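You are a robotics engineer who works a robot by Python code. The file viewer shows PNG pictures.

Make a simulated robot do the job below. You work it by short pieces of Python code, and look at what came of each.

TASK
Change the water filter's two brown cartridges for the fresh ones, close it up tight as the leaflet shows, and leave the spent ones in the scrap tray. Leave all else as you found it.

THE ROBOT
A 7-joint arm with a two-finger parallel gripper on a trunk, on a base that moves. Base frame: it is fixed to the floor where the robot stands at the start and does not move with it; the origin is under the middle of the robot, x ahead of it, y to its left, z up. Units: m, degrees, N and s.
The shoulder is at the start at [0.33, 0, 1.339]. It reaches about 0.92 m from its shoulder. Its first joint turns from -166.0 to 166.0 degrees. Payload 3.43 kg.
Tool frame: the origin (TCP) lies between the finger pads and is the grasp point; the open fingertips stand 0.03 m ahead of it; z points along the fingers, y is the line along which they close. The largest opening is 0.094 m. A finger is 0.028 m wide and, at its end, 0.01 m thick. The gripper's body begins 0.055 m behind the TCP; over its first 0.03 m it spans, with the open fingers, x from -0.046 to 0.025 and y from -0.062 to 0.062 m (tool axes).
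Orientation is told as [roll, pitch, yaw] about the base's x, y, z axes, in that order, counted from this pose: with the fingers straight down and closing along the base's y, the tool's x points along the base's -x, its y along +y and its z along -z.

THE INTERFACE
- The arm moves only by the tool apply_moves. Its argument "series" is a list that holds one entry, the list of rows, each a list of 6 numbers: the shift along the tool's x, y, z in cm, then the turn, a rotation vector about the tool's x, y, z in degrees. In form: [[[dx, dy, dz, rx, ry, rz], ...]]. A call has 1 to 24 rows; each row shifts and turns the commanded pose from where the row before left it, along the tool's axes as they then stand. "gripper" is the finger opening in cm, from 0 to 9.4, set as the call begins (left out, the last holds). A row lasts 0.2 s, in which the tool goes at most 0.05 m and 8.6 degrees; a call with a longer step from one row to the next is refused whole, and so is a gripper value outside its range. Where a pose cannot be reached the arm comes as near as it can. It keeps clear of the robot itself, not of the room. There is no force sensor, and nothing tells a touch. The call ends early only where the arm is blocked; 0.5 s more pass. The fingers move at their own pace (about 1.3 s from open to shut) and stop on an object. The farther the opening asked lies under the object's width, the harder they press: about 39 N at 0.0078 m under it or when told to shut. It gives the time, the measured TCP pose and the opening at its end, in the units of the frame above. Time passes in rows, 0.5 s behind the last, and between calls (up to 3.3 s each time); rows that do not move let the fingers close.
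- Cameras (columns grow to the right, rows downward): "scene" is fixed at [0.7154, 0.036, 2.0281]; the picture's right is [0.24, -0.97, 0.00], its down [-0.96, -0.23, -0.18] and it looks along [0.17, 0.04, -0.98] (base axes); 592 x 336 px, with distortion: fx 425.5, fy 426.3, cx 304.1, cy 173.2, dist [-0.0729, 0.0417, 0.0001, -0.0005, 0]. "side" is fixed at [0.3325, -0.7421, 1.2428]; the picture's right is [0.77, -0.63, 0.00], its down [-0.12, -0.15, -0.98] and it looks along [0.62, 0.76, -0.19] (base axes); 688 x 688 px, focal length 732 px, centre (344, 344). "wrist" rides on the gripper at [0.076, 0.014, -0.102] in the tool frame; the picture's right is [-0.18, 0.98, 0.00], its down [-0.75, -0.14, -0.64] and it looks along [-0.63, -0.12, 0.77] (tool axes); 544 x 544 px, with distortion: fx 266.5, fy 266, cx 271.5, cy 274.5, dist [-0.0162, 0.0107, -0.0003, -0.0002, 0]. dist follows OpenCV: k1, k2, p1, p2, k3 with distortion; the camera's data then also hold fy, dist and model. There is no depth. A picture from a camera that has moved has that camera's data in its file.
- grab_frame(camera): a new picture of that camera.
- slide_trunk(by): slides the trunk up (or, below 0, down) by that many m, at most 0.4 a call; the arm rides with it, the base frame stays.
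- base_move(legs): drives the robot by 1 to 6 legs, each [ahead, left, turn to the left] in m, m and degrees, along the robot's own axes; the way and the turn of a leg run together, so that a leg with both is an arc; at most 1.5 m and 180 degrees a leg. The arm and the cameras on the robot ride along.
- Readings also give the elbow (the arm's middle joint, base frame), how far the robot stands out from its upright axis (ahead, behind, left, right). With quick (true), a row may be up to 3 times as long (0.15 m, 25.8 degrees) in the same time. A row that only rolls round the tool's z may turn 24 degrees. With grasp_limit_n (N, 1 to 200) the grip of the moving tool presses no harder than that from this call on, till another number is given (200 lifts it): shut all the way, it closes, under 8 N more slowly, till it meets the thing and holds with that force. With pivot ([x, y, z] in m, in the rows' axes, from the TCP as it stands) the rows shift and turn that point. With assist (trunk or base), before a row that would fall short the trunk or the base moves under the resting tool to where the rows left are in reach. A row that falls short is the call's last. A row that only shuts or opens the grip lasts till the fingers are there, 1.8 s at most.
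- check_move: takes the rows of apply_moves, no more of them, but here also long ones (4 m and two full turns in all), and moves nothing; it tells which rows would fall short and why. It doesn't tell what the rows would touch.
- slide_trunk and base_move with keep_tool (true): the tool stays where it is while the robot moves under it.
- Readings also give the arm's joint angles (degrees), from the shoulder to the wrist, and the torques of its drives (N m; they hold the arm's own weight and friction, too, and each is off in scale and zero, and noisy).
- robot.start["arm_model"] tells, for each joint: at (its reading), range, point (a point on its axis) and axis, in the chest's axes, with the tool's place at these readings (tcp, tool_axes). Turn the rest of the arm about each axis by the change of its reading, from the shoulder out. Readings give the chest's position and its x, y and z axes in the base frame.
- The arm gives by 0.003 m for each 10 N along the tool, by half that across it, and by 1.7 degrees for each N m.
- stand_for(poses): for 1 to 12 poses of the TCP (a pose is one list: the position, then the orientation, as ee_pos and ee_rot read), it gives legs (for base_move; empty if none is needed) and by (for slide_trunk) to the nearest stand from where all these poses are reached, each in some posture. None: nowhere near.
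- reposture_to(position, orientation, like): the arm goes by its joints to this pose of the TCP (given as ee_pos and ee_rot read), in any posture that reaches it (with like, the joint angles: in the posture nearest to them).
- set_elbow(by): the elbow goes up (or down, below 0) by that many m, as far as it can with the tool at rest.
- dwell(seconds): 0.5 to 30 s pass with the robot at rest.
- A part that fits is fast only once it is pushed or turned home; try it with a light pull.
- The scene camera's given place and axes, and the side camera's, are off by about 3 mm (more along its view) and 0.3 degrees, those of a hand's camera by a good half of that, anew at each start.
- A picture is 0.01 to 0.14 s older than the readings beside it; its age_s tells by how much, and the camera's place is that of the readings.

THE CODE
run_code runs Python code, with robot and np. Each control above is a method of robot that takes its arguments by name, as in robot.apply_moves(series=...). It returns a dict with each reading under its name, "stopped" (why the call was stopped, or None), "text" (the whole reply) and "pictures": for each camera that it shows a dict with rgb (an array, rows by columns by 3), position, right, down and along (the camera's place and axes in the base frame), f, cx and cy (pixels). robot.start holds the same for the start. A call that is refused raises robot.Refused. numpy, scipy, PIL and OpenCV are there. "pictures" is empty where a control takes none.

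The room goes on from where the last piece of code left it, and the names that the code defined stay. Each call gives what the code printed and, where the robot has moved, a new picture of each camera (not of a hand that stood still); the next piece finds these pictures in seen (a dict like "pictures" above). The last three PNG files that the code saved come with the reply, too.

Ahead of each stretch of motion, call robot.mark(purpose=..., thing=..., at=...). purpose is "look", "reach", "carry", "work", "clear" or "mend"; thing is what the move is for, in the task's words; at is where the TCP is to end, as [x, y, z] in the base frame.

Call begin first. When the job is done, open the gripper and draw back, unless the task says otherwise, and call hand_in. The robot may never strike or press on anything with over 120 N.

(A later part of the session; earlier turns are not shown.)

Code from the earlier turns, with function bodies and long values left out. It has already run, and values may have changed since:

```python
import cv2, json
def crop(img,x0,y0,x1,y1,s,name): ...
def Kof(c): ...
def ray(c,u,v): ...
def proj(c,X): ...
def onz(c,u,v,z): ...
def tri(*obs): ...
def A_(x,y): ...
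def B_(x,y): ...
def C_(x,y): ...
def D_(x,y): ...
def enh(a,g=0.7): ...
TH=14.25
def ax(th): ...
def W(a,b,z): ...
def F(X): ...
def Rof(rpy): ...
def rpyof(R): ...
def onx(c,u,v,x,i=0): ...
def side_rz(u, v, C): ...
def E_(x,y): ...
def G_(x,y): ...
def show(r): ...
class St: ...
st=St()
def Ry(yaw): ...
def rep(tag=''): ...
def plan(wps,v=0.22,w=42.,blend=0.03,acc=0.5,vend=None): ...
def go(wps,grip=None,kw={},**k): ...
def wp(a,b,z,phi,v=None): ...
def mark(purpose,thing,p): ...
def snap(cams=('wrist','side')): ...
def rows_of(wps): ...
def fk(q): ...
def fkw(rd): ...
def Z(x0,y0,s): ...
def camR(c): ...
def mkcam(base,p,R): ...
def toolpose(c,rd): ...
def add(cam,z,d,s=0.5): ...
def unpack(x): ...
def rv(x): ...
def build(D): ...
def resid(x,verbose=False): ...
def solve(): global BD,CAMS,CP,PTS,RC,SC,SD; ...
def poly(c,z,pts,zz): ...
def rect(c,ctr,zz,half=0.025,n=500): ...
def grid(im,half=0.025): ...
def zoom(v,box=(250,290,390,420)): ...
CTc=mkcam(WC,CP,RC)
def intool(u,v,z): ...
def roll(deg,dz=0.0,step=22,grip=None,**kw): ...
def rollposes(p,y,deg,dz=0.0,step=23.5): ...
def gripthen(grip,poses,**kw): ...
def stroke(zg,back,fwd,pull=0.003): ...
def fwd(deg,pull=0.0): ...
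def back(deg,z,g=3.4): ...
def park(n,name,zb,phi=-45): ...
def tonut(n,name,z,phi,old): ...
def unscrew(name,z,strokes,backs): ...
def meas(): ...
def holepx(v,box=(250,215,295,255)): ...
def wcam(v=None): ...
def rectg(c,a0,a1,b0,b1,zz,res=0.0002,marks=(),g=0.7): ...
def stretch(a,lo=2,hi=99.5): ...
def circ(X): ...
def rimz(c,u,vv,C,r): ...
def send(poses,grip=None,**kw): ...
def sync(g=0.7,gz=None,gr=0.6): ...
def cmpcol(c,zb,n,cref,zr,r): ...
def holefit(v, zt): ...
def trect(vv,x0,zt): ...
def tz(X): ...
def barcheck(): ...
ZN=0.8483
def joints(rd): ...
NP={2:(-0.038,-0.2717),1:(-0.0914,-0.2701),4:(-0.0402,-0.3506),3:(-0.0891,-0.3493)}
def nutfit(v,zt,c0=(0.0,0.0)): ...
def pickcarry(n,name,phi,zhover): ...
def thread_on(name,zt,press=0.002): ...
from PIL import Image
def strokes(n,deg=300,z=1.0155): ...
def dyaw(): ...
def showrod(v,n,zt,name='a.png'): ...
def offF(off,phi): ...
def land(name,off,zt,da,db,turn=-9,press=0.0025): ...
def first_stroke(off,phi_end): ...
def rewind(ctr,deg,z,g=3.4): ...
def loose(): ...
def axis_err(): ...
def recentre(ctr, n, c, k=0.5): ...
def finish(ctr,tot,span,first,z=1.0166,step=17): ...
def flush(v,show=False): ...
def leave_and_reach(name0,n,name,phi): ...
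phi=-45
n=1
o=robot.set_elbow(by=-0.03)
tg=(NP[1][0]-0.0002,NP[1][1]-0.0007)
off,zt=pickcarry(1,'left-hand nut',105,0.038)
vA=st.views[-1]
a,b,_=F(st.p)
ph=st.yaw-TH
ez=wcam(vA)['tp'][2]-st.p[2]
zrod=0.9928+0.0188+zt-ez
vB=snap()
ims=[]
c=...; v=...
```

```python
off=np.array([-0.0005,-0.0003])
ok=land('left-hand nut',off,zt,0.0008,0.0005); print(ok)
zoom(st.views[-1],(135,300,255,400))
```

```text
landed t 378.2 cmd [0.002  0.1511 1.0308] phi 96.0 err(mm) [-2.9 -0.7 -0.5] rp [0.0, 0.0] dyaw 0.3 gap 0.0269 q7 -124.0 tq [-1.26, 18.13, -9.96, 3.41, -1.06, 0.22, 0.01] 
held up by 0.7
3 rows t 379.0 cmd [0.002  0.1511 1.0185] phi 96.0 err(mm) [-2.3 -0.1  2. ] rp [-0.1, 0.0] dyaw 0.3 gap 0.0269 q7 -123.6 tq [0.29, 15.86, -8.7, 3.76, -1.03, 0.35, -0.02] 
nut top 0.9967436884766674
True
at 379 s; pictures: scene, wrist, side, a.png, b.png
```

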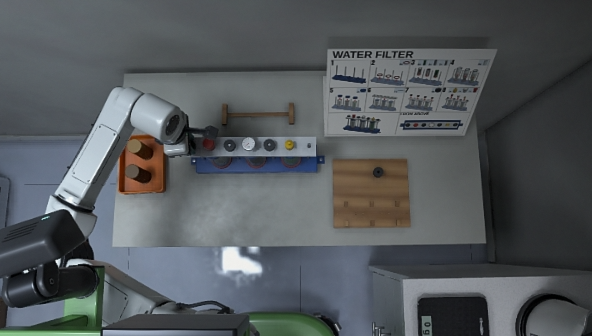

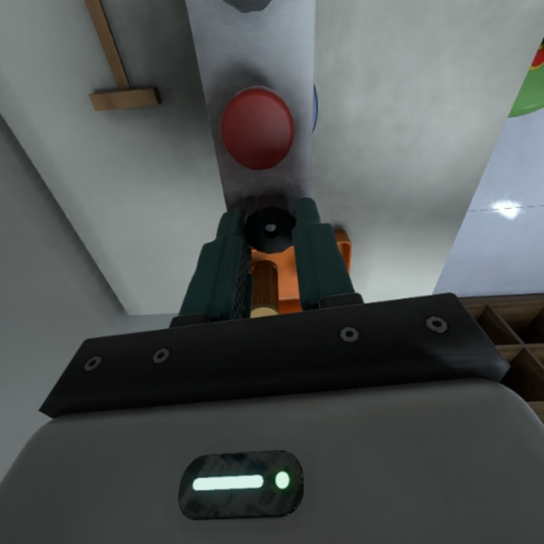

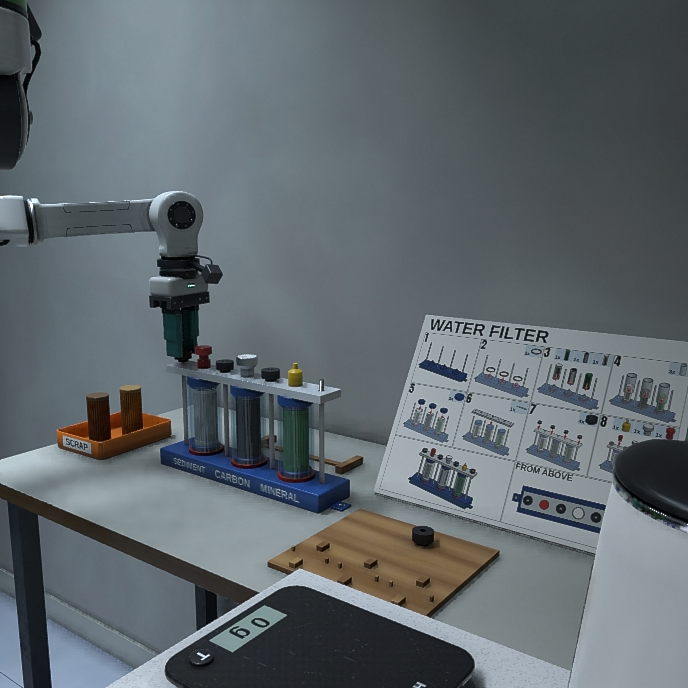

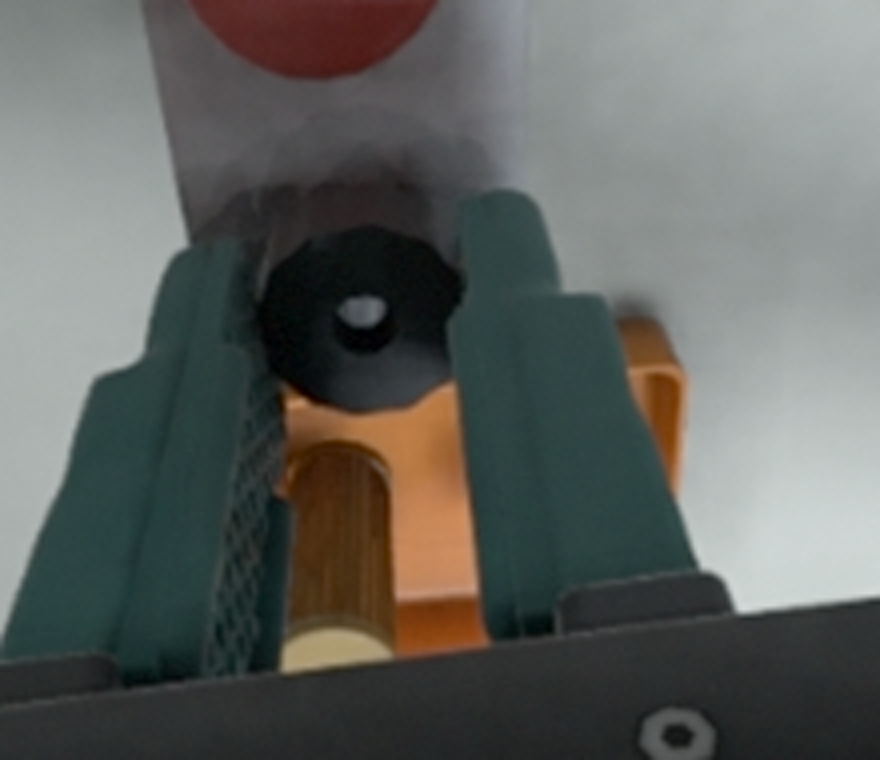

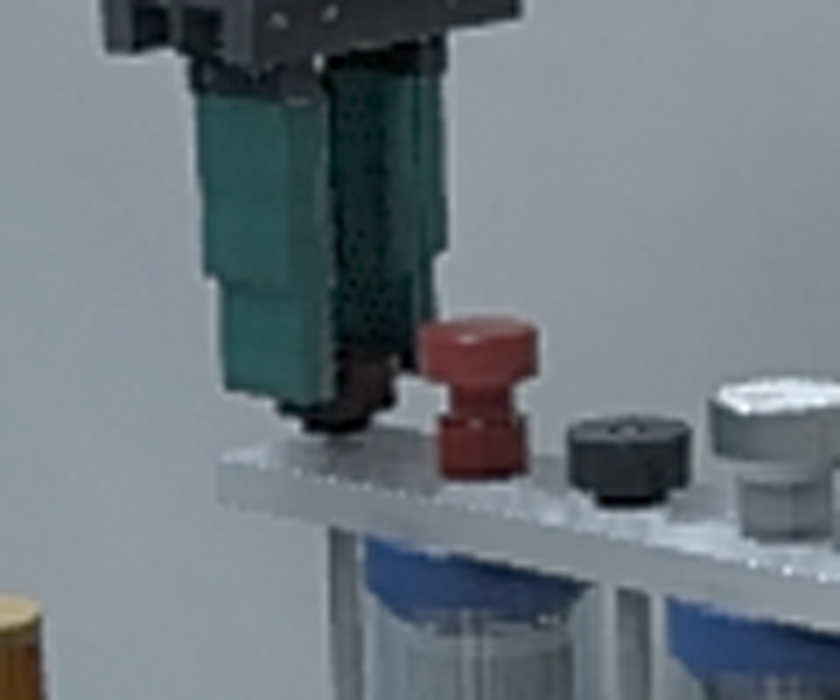

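```python
ROD={1:np.array([-0.0006,0.1512]),4:np.array([-0.0002,-0.1491])}
ctr=first_stroke(off,-195); c=axis_err(); print('nut top',c['tp'][2]-zt, st.last['joint angles'])
tot=291
if c['tp'][2]-zt<0.9965 and loose():
    zc=1.0166
    for deg in (330,330):
        rewind(ctr,deg,zc); c=axis_err(); f=F(c['tp'])
        if st.last['stopped'] or np.abs(f[:2]-ROD[1]).max()>0.0025: print('off axis'); break
        ctr=ctr-0.5*(f[:2]-ROD[1]); zc+=0.6*(1.016-f[2])
        fwd(-deg); tot+=deg; rep(str(tot)); c=axis_err()
        if not loose(): break
zoom(st.views[-1],(135,300,255,400))
```

```text
stroke 1 t 382.2 cmd [0.0026 0.1512 1.0175] phi -195.0 err(mm) [-3.5 -0.2  1.1] rp [0.1, -0.1] dyaw 0.1 gap 0.0269 q7 164.4 tq [0.22, 18.03, -9.89, 1.83, -0.37, 0.83, 0.12] 
    tp [-0.0011  0.1512  1.019 ] cmd [0.0026 0.1512 1.0175]
nut top 0.995300816762511 [-71.6, 83.3, 101.5, 100.6, -81.3, -80.1, 164.4]
back t 386.5 cmd [0.0022 0.1516 1.0166] phi 135.0 err(mm) [-2.  -1.2 -0.9] rp [0.1, 0.0] dyaw 0.4 gap 0.0342 q7 -157.3 tq [-0.24, 16.67, -9.16, 4.52, -0.96, 0.12, 0.08] 
    tp [-0.0001  0.1514  1.0168] cmd [0.0022 0.1516 1.0166]
621 t 391.0 cmd [0.0022 0.1516 1.0155] phi -195.0 err(mm) [-3.7  0.5 -1.4] rp [0.2, 0.0] dyaw 0.0 gap 0.0271 q7 164.9 tq [-1.6, 19.83, -11.3, 0.93, -0.31, 0.67, 0.1] 
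    tp [-0.0011  0.1522  1.015 ] cmd [0.0022 0.1516 1.0155]
back t 395.2 cmd [0.002  0.1515 1.0161] phi 135.0 err(mm) [-2.2  2.2 -0.8] rp [0.0, 0.4] dyaw 0.2 gap 0.0337 q7 -157.8 tq [-0.24, 16.56, -9.13, 4.34, -0.98, 0.2, 0.12] 
    tp [-0.0007  0.1529  1.0157] cmd [0.002  0.1515 1.0161]
951 t 399.5 cmd [0.002  0.1515 1.015 ] phi -195.0 err(mm) [-3.6  0.8 -0.3] rp [0.0, -0.3] dyaw 0.0 gap 0.0273 q7 164.6 tq [-0.89, 19.6, -11.14, 0.57, -0.11, 0.99, 0.11] 
    tp [-0.0014  0.1518  1.0135] cmd [0.002  0.1515 1.015 ]
at 399 s; pictures: scene, wrist, side, a.png, b.png
```

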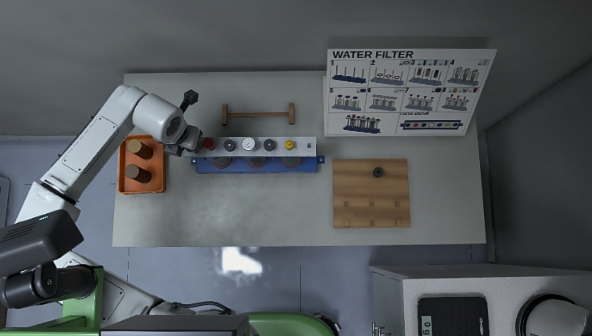

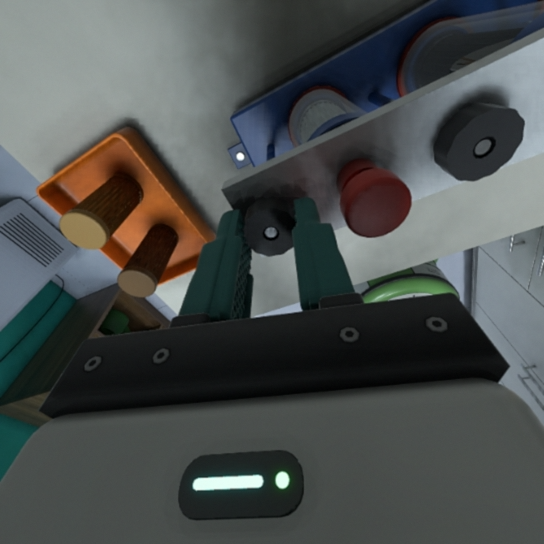

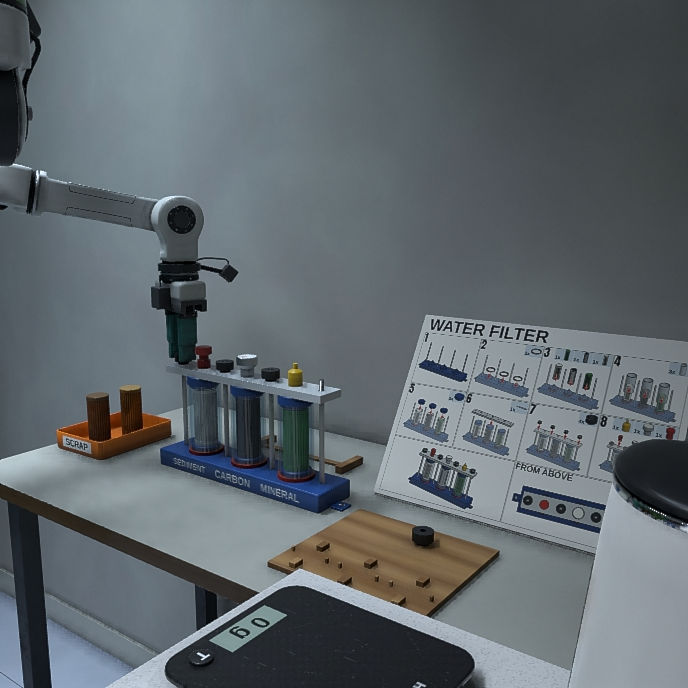

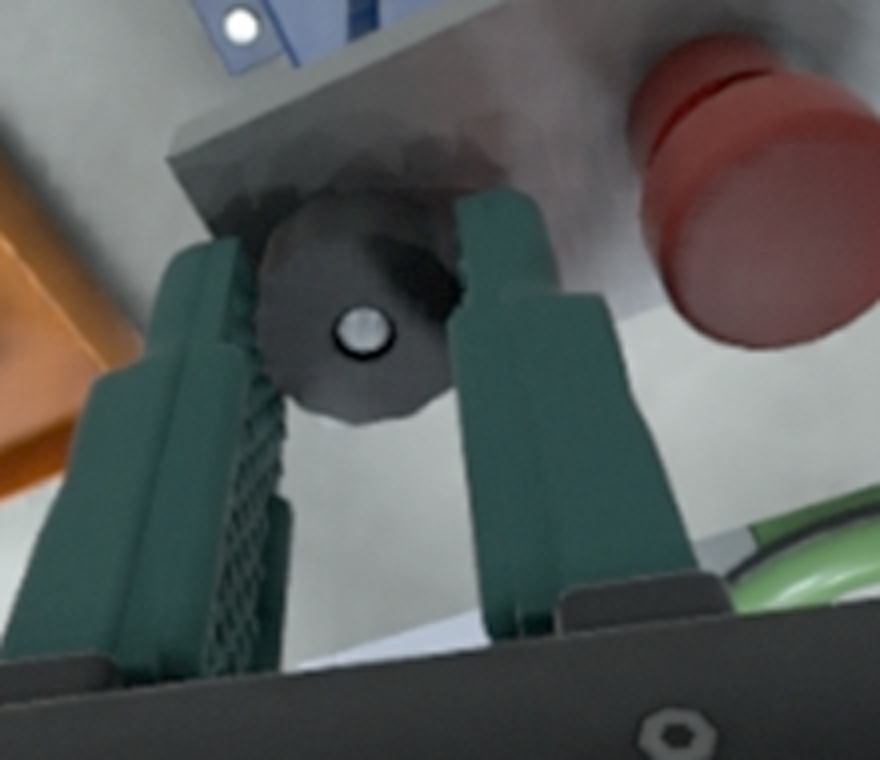

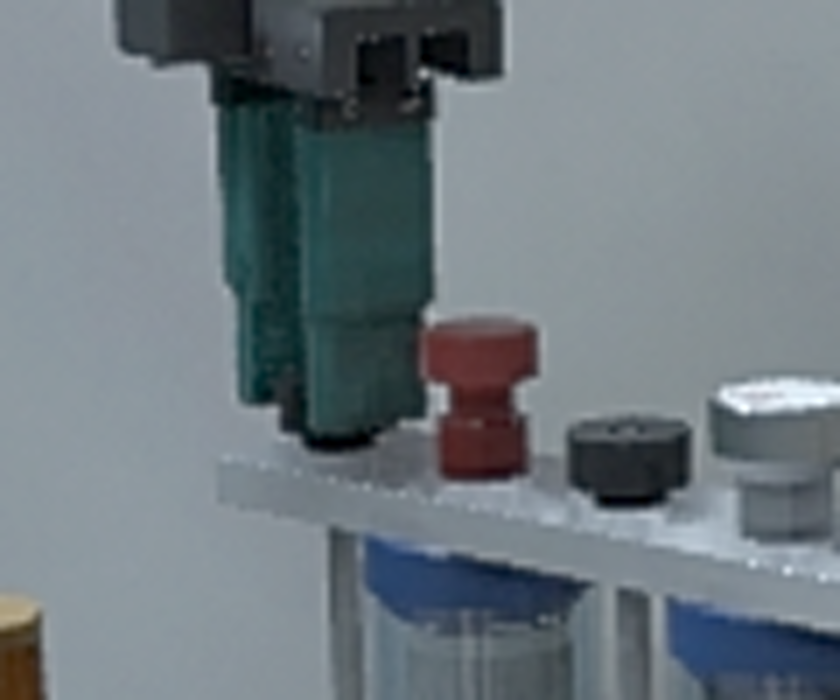

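```python
def lag(v):
    zt_=wcam(v)['tp'][2]-0.9928
    im=cv2.GaussianBlur(v['wrist']['rgb'].astype(np.float32).mean(2),(0,0),0.4)
    c0=nutfit(v,zt_); T=np.radians(np.arange(135,226,1.5)); rr=np.arange(0.011,0.018,0.0001)
    X=c0[0]+np.outer(np.cos(T),rr); Y=c0[1]+np.outer(np.sin(T),rr)
    uv=proj(CTc,np.c_[X.ravel(),Y.ravel(),np.full(X.size,zt_)]).reshape(X.shape+(2,)).astype(np.float32)
    R=cv2.remap(im,uv[...,0],uv[...,1],cv2.INTER_CUBIC)
    g=np.clip(np.gradient(cv2.GaussianBlur(R,(9,1),2),axis=1),0,None)**3
    r=(g*rr).sum(1)/g.sum(1); w=np.sqrt(g.sum(1)); w=np.minimum(w,np.median(w))
    A=np.c_[np.ones(len(T)),np.cos(T),np.sin(T),np.cos(12*T),np.sin(12*T)]
    k=np.linalg.lstsq(A*w[:,None],r*w,rcond=None)[0]
    return round(float((np.degrees(np.arctan2(k[4],k[3]))/12)%30),1),round(float(np.hypot(k[3],k[4])*1e3),2)
for i in (81,83,84,85,86,94,98,100,102,len(st.views)-1): print(i,lag(st.views[i]))
def finish(ctr,tot,span,first,z=1.0166,step=18):
    rewind(ctr,span,z); c=axis_err()
    fwd(-first); done=first; rep(str(tot+done)); print('     lag',lag(snap()))
    while done<span-1:
        if st.last['finger_gap']>0.0276 or st.last['stopped'] or st.last['joint torques'][6]>0.8: return True,tot+done
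        d=min(step,span-done)
        roll(-d,-0.00125*d/360); done+=d; rep(str(tot+done)); print('     lag',lag(snap()))
    return st.last['finger_gap']>0.0276,tot+done
print(finish(ctr,tot,330,185,z=1.0163))
zoom(st.views[-1],(135,300,255,400))
```

```text
81 (14.2, 0.26)
83 (16.6, 0.24)
84 (14.3, 0.27)
85 (14.0, 0.29)
86 (3.5, 0.24)
94 (14.6, 0.2)
98 (15.5, 0.22)
100 (12.0, 0.27)
102 (4.4, 0.28)
115 (15.6, 0.26)
back t 403.7 cmd [0.002  0.1507 1.0163] phi 135.0 err(mm) [-3.1 -0.7 -3.3] rp [0.0, 0.1] dyaw 0.2 gap 0.034 q7 -157.5 tq [-0.27, 17.35, -9.8, 4.65, -1.09, 0.08, 0.02] 
    tp [-0.0011  0.1497  1.0133] cmd [0.002  0.1507 1.0163]
1136 t 406.5 cmd [0.002  0.1507 1.0157] phi -50.0 err(mm) [-1.9  0.8 -2.1] rp [-0.3, -0.2] dyaw 0.6 gap 0.027 q7 20.4 tq [-0.1, 19.09, -10.75, 3.39, -1.16, 0.37, 0.23] 
     lag (22.5, 0.09)
1154 t 407.3 cmd [0.002  0.1507 1.0156] phi -68.0 err(mm) [-1.7  0.8 -2. ] rp [-0.2, -0.2] dyaw 0.6 gap 0.027 q7 37.9 tq [0.06, 19.19, -11.42, 2.79, -1.15, 0.31, 0.24] 
     lag (14.2, 0.23)
1172 t 408.0 cmd [0.002  0.1507 1.0155] phi -86.0 err(mm) [-1.6  0.8 -1.9] rp [0.0, -0.4] dyaw 0.8 gap 0.027 q7 55.6 tq [-0.8, 19.38, -10.61, 3.32, -1.21, -0.22, 0.41] 
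     lag (15.4, 0.23)
1190 t 408.7 cmd [0.002  0.1507 1.0155] phi -104.0 err(mm) [-1.5  1.  -1.9] rp [0.0, -0.3] dyaw 0.7 gap 0.027 q7 73.4 tq [-0.61, 19.11, -9.86, 2.97, -1.35, -0.28, 0.41] 
     lag (14.5, 0.24)
1208 t 409.4 cmd [0.002  0.1507 1.0154] phi -122.0 err(mm) [-2.3  0.9 -2.2] rp [0.1, -0.1] dyaw 0.8 gap 0.027 q7 91.0 tq [-0.93, 20.17, -11.0, 3.52, -1.34, -0.4, 0.48] 
     lag (27.9, 0.18)
1226 t 410.2 cmd [0.002  0.1507 1.0153] phi -140.0 err(mm) [-2.2  0.8 -2.1] rp [0.2, 0.0] dyaw 1.1 gap 0.027 q7 109.3 tq [-1.23, 19.85, -10.88, 3.51, -1.4, -0.46, 0.49] 
     lag (13.3, 0.24)
1244 t 410.9 cmd [0.002  0.1507 1.0153] phi -158.0 err(mm) [-2.3  0.6 -2.1] rp [0.3, 0.0] dyaw 1.4 gap 0.0271 q7 126.8 tq [-0.6, 20.07, -10.08, 3.13, -1.09, -0.34, 0.6] 
     lag (11.2, 0.25)
1262 t 411.6 cmd [0.002  0.1507 1.0152] phi -176.0 err(mm) [-2.4 -0.  -2.5] rp [0.1, 0.2] dyaw 0.9 gap 0.0279 q7 145.0 tq [-1.86, 20.28, -10.82, 2.46, -0.54, 0.01, 0.46] 
     lag (0.9, 0.27)
(True, 1262)
at 412 s; pictures: scene, wrist, side, a.png, b.png
```

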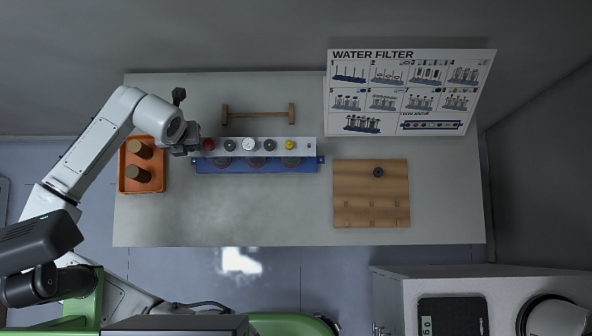

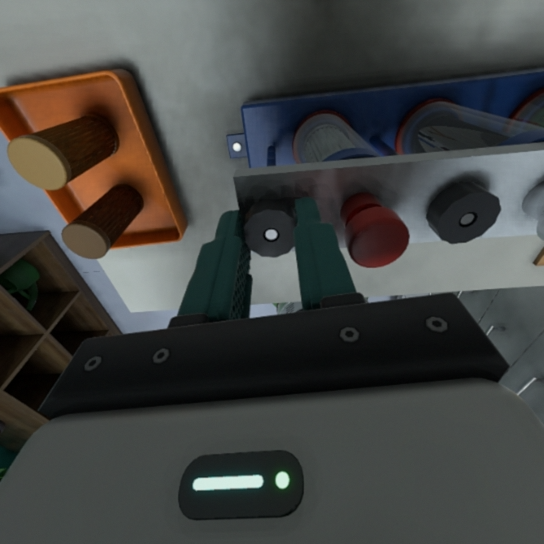

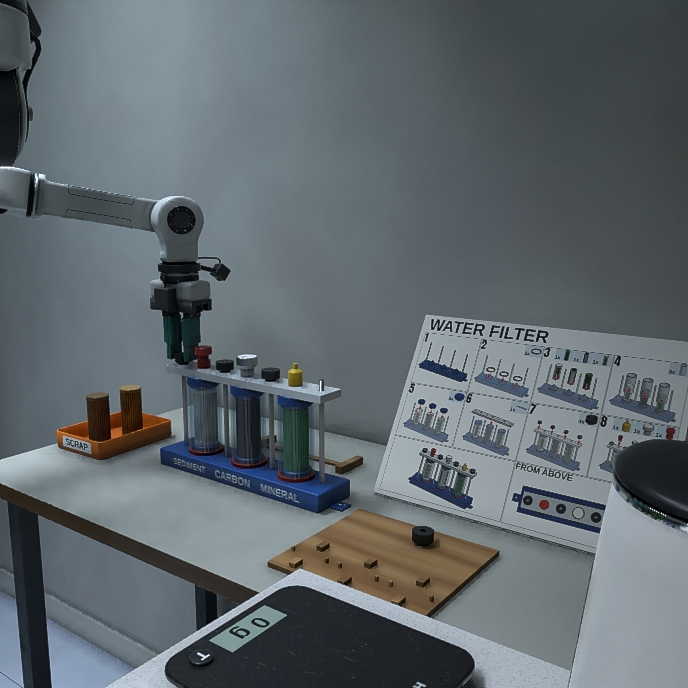

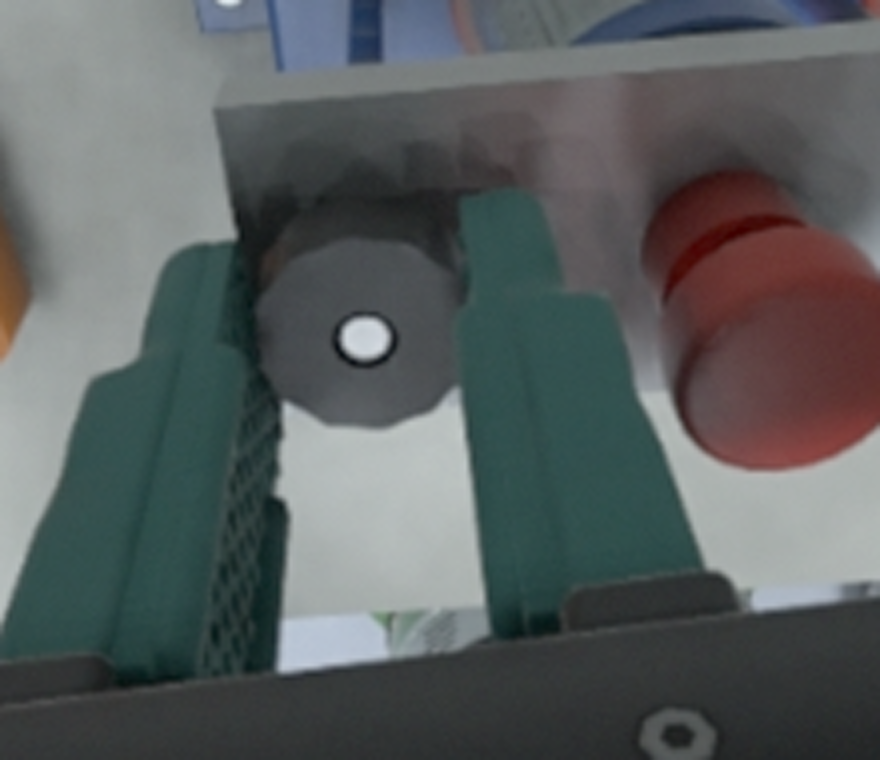

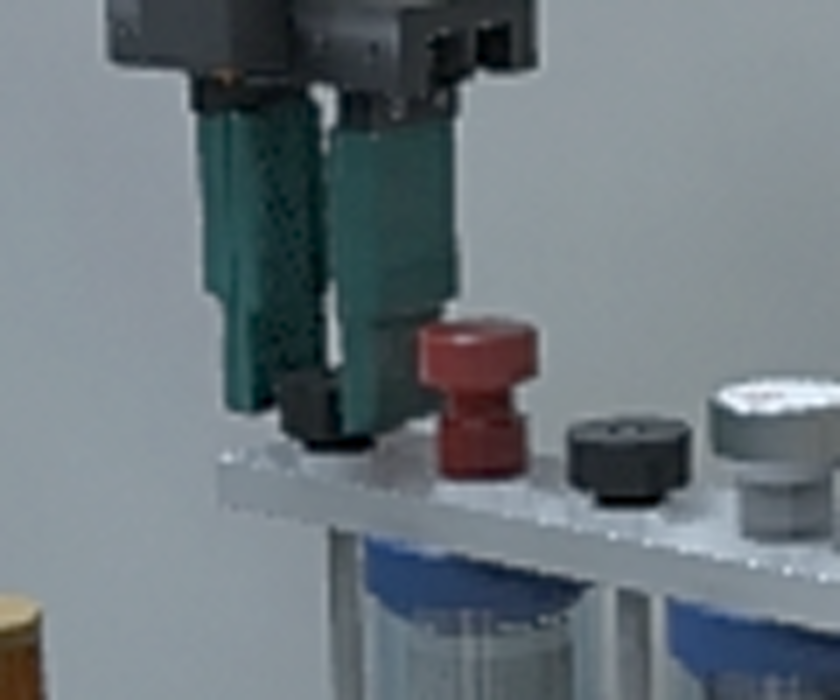

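```python
print(F(st.last['elbow']),st.last['joint angles'])
def leave_and_reach(name0,n,name,phi):
    a,b,_=F(st.p)
    mark('clear',name0,W(a,b,1.06))
    send([(st.p.copy(),st.yaw)],grip=3.5); rep('open'); sync(0.7)
    a,b,_=F(st.p); ph=st.yaw-TH
    mark('reach',name,W(*NP[n],ZN))
    o=go([wp(a,b,1.068,ph+8),wp(0.75*NP[n][0],min(NP[n][1]+0.05,-0.25),1.068,phi-0.15*(phi-ph)),wp(*NP[n],0.97,phi-4),wp(*NP[n],0.885,phi,0.12)],grip=3.8,blend=[0.022,0.05,0.03])
    print(F(st.last['elbow']),st.last['joint angles'])
    v=snap(); c=wcam(v); print(F(c['tp']))
    Image.fromarray(rectg(c,NP[n][0]-0.03,NP[n][0]+0.03,NP[n][1]-0.03,NP[n][1]+0.03,0.8261,0.0001,marks=[(*NP[n],0.0043),(*NP[n],0.0146)])).save('a.png')
leave_and_reach('left-hand nut',4,'right-hand nut',-60)
```

```text
[-0.2672  0.3387  1.2814] [-71.7, 81.9, 101.6, 100.2, -79.9, -80.1, 145.0]
open t 412.4 cmd [0.002  0.1507 1.0152] phi -176.0 err(mm) [-2.1  1.  -0.9] rp [0.0, 0.1] dyaw 0.2 gap 0.0347 q7 145.5 tq [-0.63, 19.08, -10.19, 2.11, -1.1, 0.17, 0.09] 
sync [-2.7  0.9 -1.1] [ 0.02 -0.05  0.3 ]
19 rows t 416.6 cmd [-0.0402 -0.3506  0.885 ] phi -60.0 err(mm) [-0.1 -1.2 -0.6] rp [0.1, 0.1] dyaw -0.2 gap 0.0379 q7 -13.6 tq [-0.82, 19.39, -8.76, 5.02, -0.97, 0.21, 0.09] 
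[-0.1029 -0.0302  1.1416] [-1.1, 57.8, 86.9, 74.2, -58.1, -84.3, -13.6]
[-0.0403 -0.3512  0.8844]
at 417 s; pictures: scene, wrist, side, a.png
```

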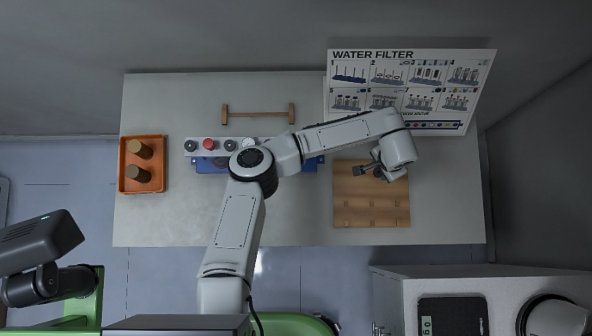

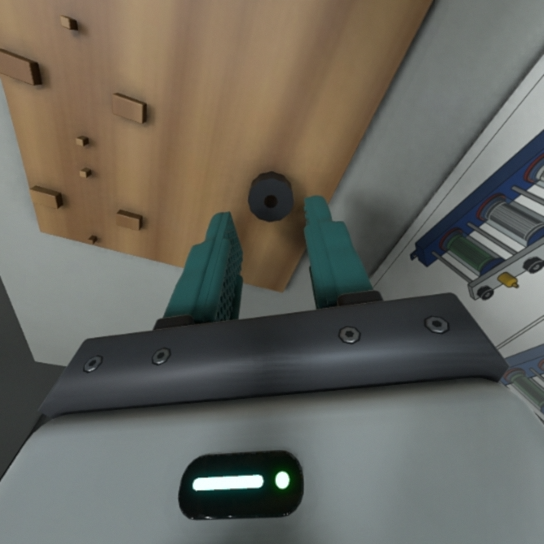

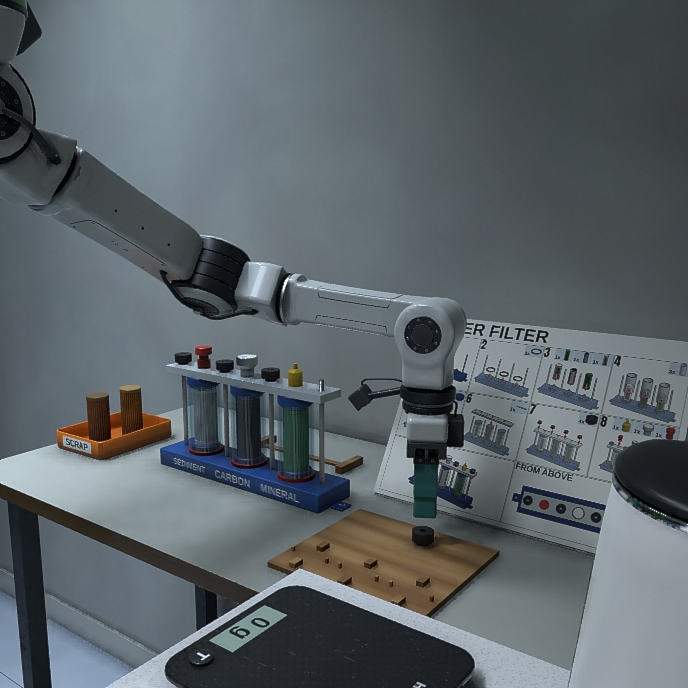

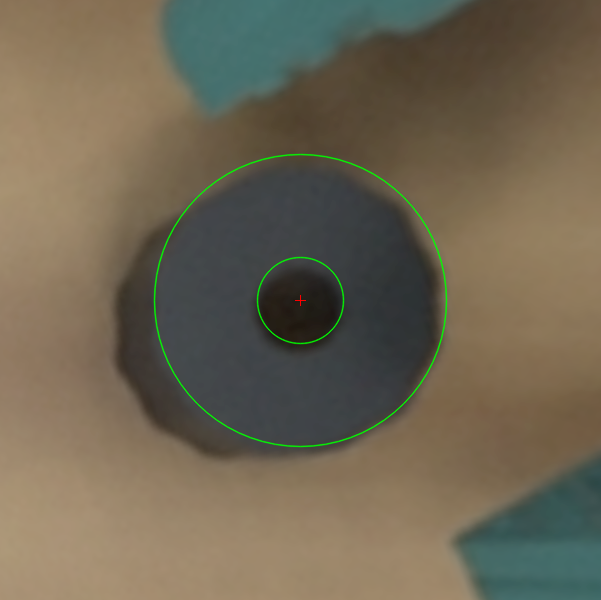

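```python
sync(0.7)
tg=(NP[4][0]-0.0009,NP[4][1]+0.0003)
go([wp(*tg,0.8476,-60,0.08)])
v=snap()
off,zt=pickcarry(4,'right-hand nut',97,0.038)
v=snap(); c=wcam(v); print(F(c['tp']),'foot',F(c['tp']+c['tR']@np.r_[off,zt+0.0188]))
showrod(v,4,zt)
crop(enh(v['side']['rgb'].astype(float),0.7),280,330,360,410,10,'b.png')
crop(enh(v['wrist']['rgb'].astype(float),0.7),180,130,400,320,4,'c.png')
```

```text
sync [-0.1 -0.6 -0.6] [ 0.08 -0.03 -0.2 ]
3 rows t 417.7 cmd [-0.0411 -0.3503  0.8476] phi -60.0 err(mm) [-1.8  0.3  0.6] rp [0.1, 0.1] dyaw -0.2 gap 0.0379 q7 -11.5 tq [-0.9, 18.74, -8.58, 5.49, -0.95, 0.04, 0.05] 
closed t 418.6 cmd [-0.0411 -0.3503  0.8476] phi -60.0 err(mm) [-1.8  0.2  0.3] rp [0.0, 0.0] dyaw 0.4 gap 0.0269 q7 -12.0 tq [-0.68, 19.28, -8.45, 5.19, -0.95, 0.14, 0.1] 
nut in tool [-0.001  -0.0006] 0.02233914037732876
22 rows t 423.5 cmd [-0.0008 -0.1505  1.0719] phi 97.0 err(mm) [-0.9  0.4  0.2] rp [-0.1, 0.2] dyaw -0.2 gap 0.0269 q7 -163.7 tq [-0.28, 17.53, -9.41, 3.42, -0.86, 0.18, 0.05] 
[-0.1061  0.1581  1.2116] [-32.6, 69.0, 80.2, 103.6, -71.3, -103.4, -163.7]
[-0.0014 -0.1506  1.073 ] foot [-0.0008 -0.1496  1.0319]
at 423 s; pictures: scene, wrist, side, a.png, b.png, c.png
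```

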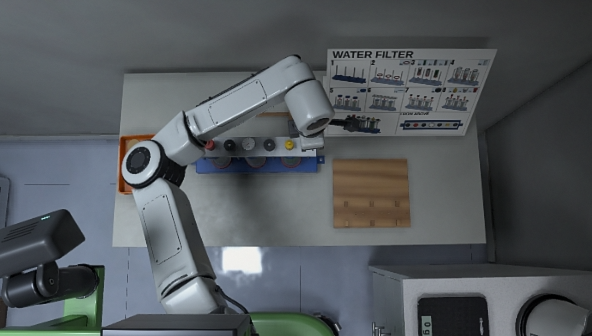

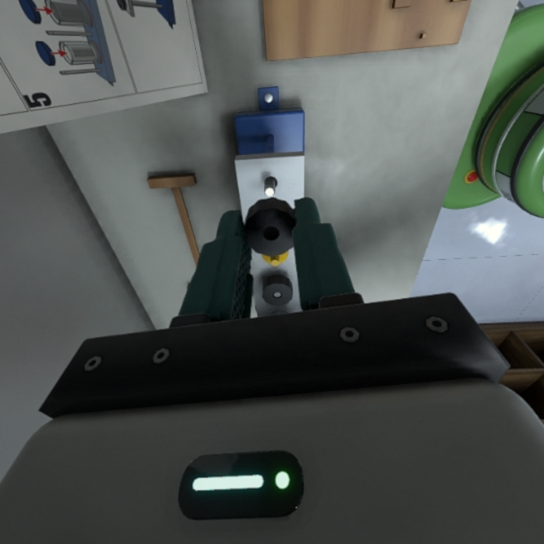

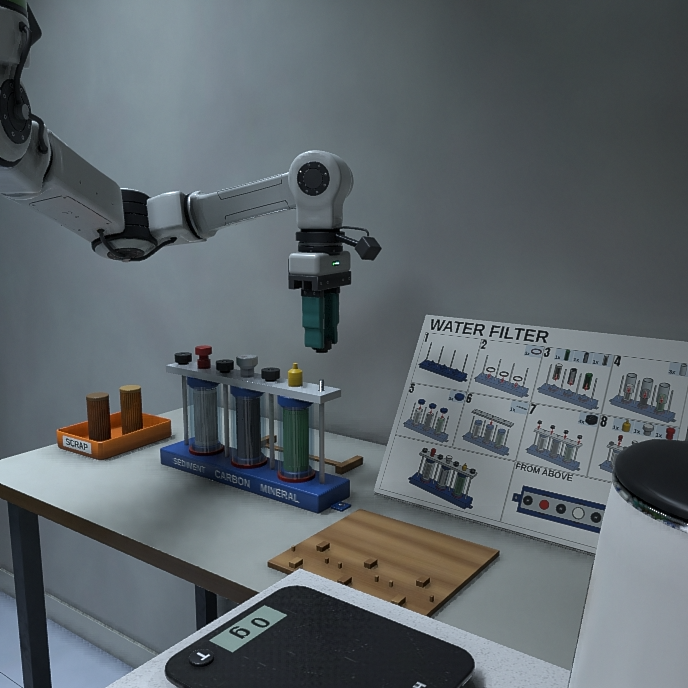

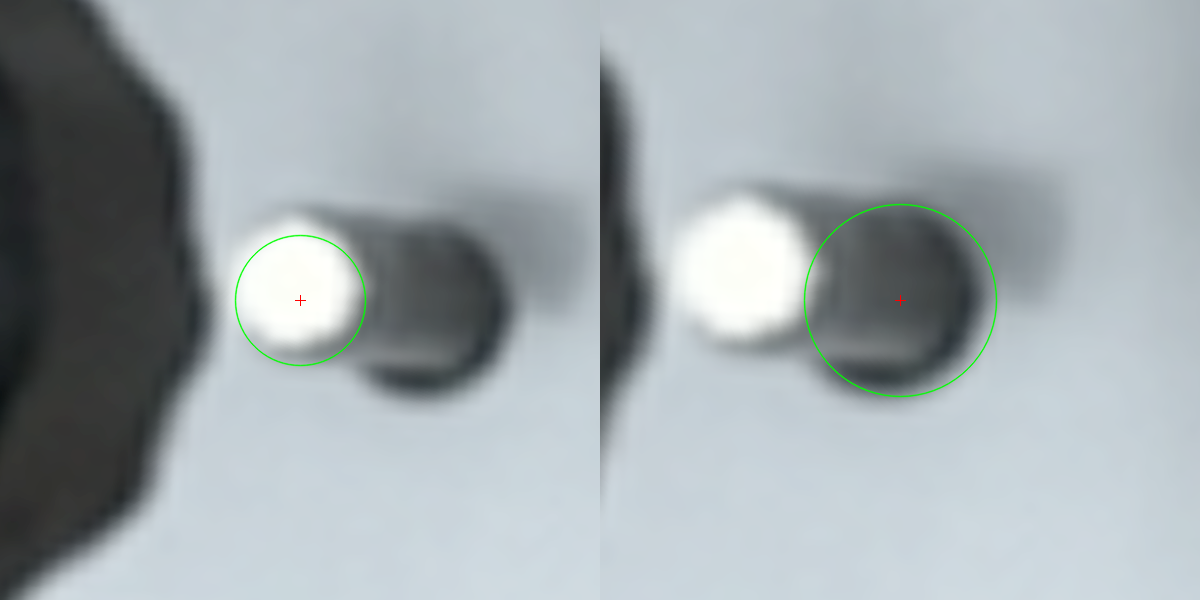

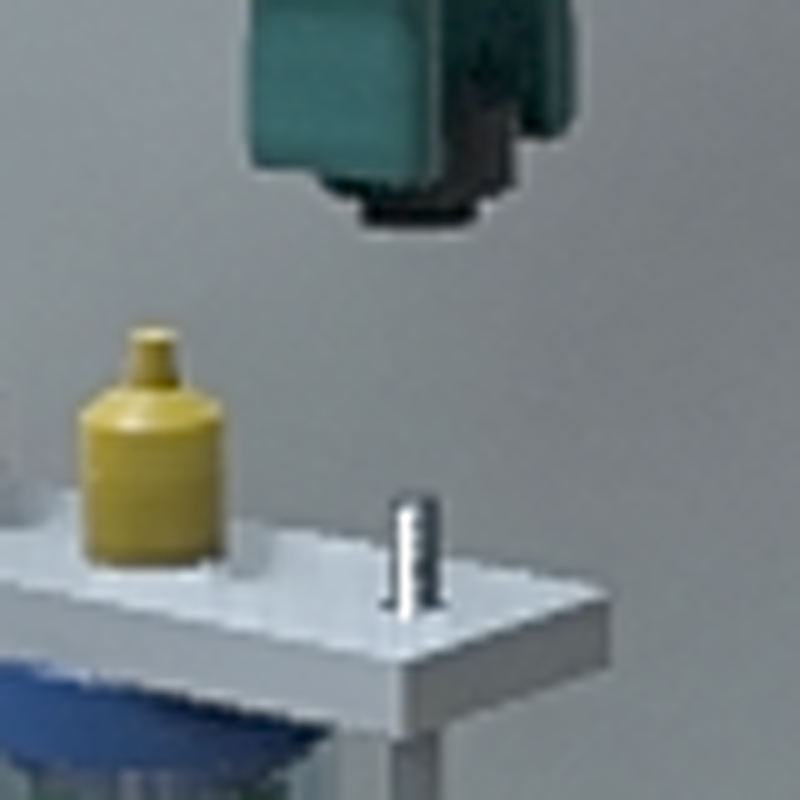

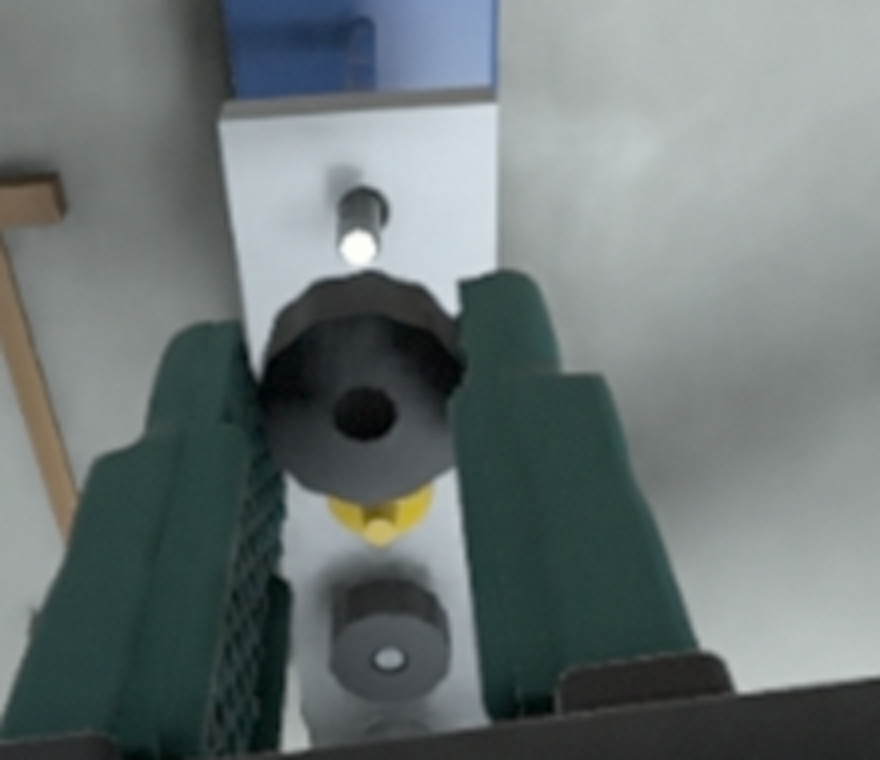

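```python
vA=st.views[-1]
a,b,_=F(st.p); ph=st.yaw-TH
ez=wcam(vA)['tp'][2]-st.p[2]
zrod=0.9928+0.0188+zt-ez
mark('carry','right-hand nut',W(a+0.0012,b+0.0008,zrod+0.0045))
go([wp(a+0.0012,b+0.0008,zrod+0.0045,ph,0.05)])
vB=snap()
ims=[]
for v in (vA,vB):
    c=wcam(v); p=c['tp']+c['tR']@np.r_[off,zt+0.0188]; print(F(c['tp']),'foot',F(p))
    ims.append(np.hstack([rectg(c,-0.03,0.03,-0.19,-0.13,0.9743,0.0001,marks=[(0.0003,-0.1491,0.004)])[:600,:600],rectg(c,-0.015,0.015,-0.1143,-0.0843,1.008,0.00005,marks=[(-0.0004,-0.0993,0.003)])[:600,:600]]))
Image.fromarray(np.vstack(ims)).save('a.png')
crop(enh(vB['side']['rgb'].astype(float),0.7),292,345,352,410,14,'b.png')
```

```text
4 rows t 424.6 cmd [ 0.0004 -0.1497  1.0374] phi 97.0 err(mm) [-0.7  0.   1. ] rp [-0.1, 0.2] dyaw -0.2 gap 0.0269 q7 -161.8 tq [-1.11, 17.35, -9.39, 3.86, -1.01, 0.27, 0.07] 
[-0.0014 -0.1506  1.073 ] foot [-0.0008 -0.1496  1.0319]
[-0.0002 -0.1496  1.0385] foot [ 0.0004 -0.1486  0.9974]
at 425 s; pictures: scene, wrist, side, a.png, b.png
```

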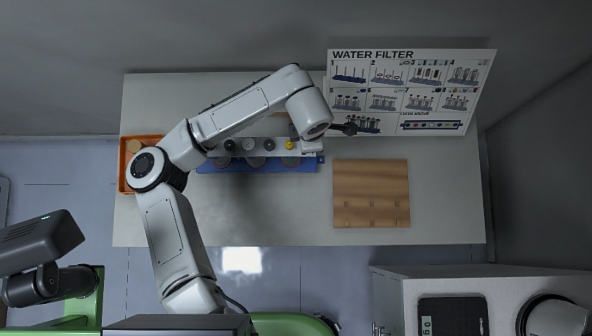

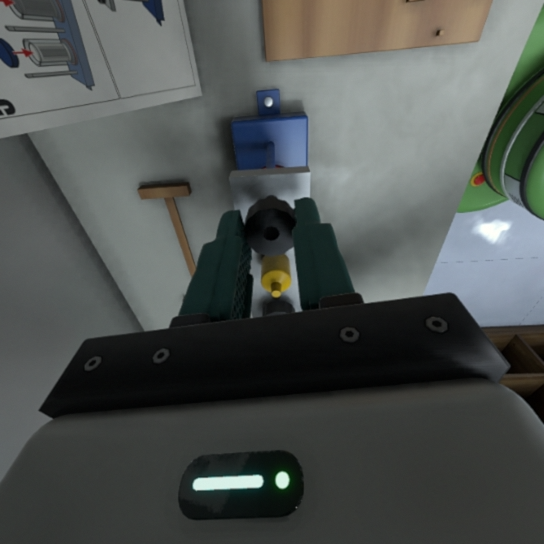

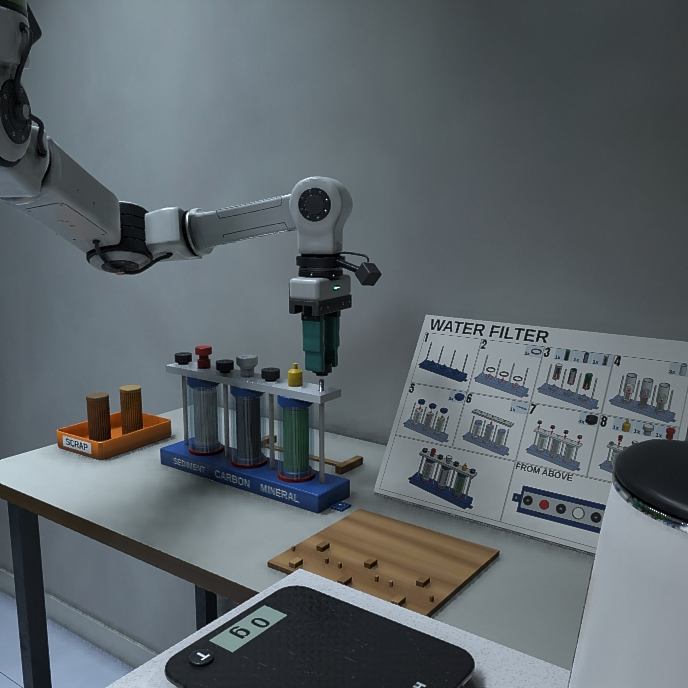

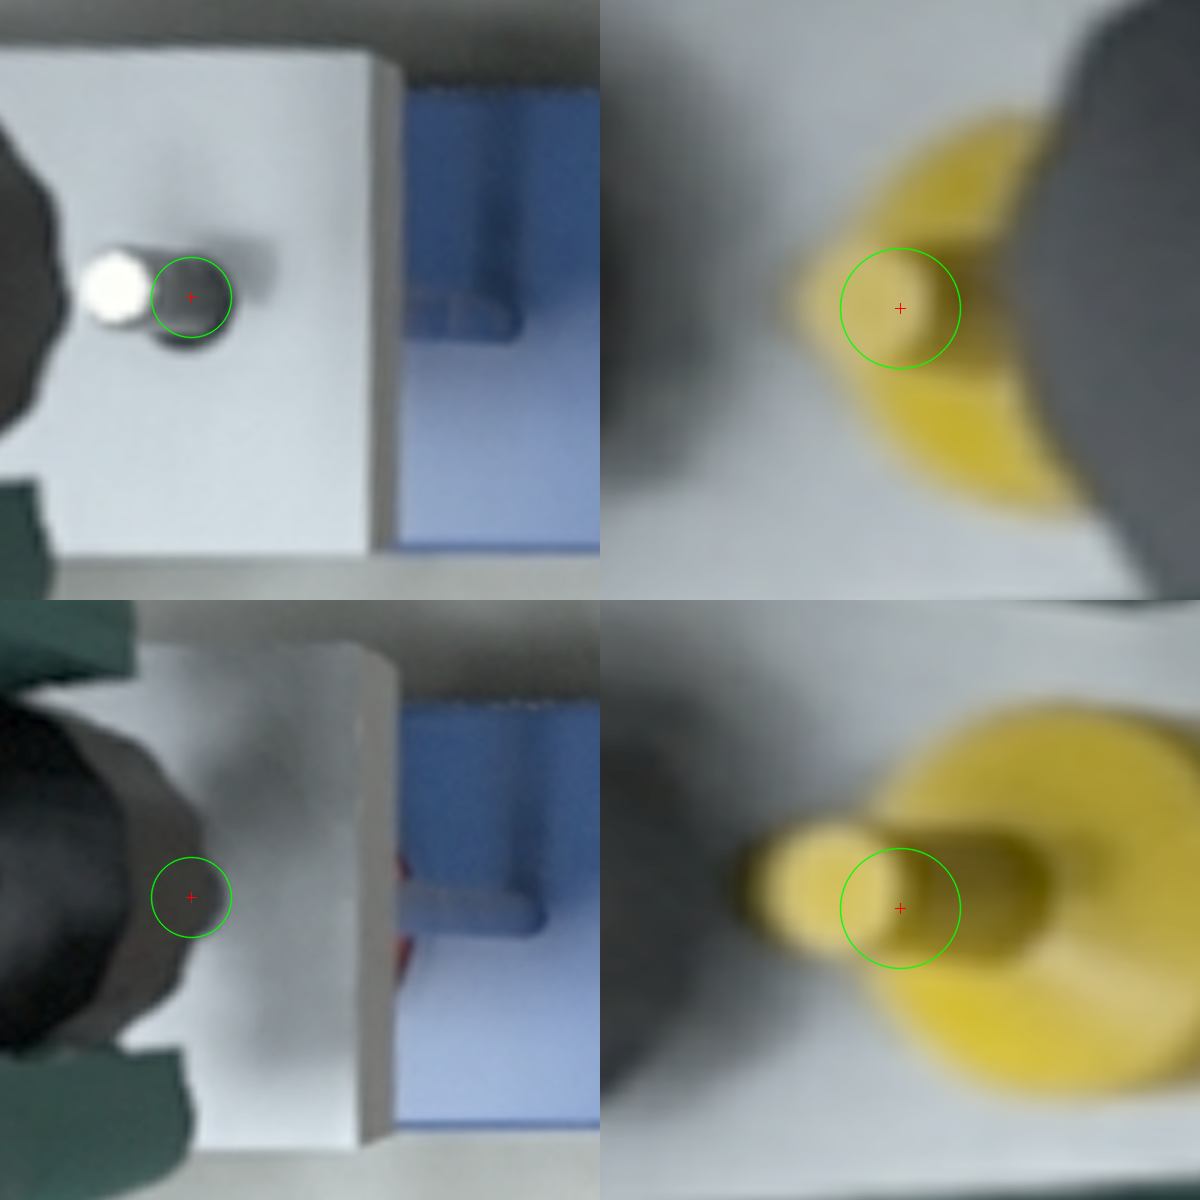

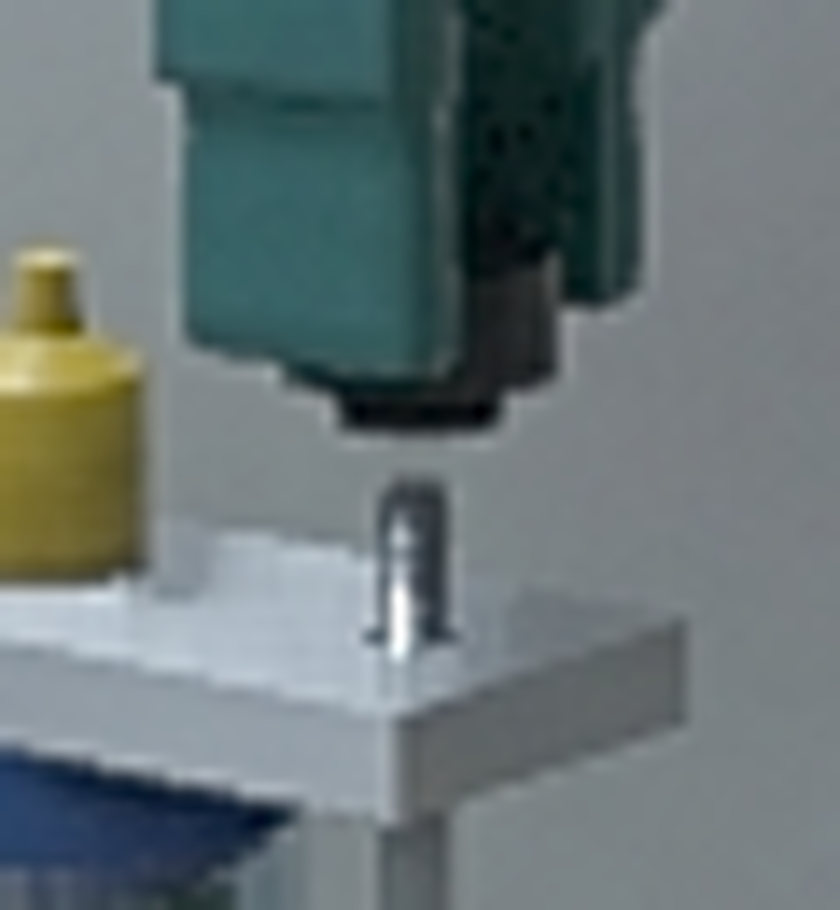

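```python
ok=land('right-hand nut',off,zt,0.0005,0.0009); print(ok)
zoom(st.views[-1],(265,320,385,420))
```

```text
landed t 426.0 cmd [ 0.0008 -0.1487  1.028 ] phi 88.0 err(mm) [-1.3  0.6 -0.7] rp [0.0, 0.3] dyaw 0.1 gap 0.0269 q7 -153.0 tq [-0.13, 18.27, -10.2, 3.71, -1.14, 0.16, 0.07] 
held up by -1.7
3 rows t 426.7 cmd [ 0.0008 -0.1487  1.0157] phi 88.0 err(mm) [-1.1 -0.2  1.1] rp [-0.1, 0.2] dyaw 0.1 gap 0.0269 q7 -152.6 tq [0.97, 14.5, -7.19, 3.29, -0.7, 0.64, 0.06] 
nut top 0.9950943688813383
True
at 427 s; pictures: scene, wrist, side, a.png, b.png
```

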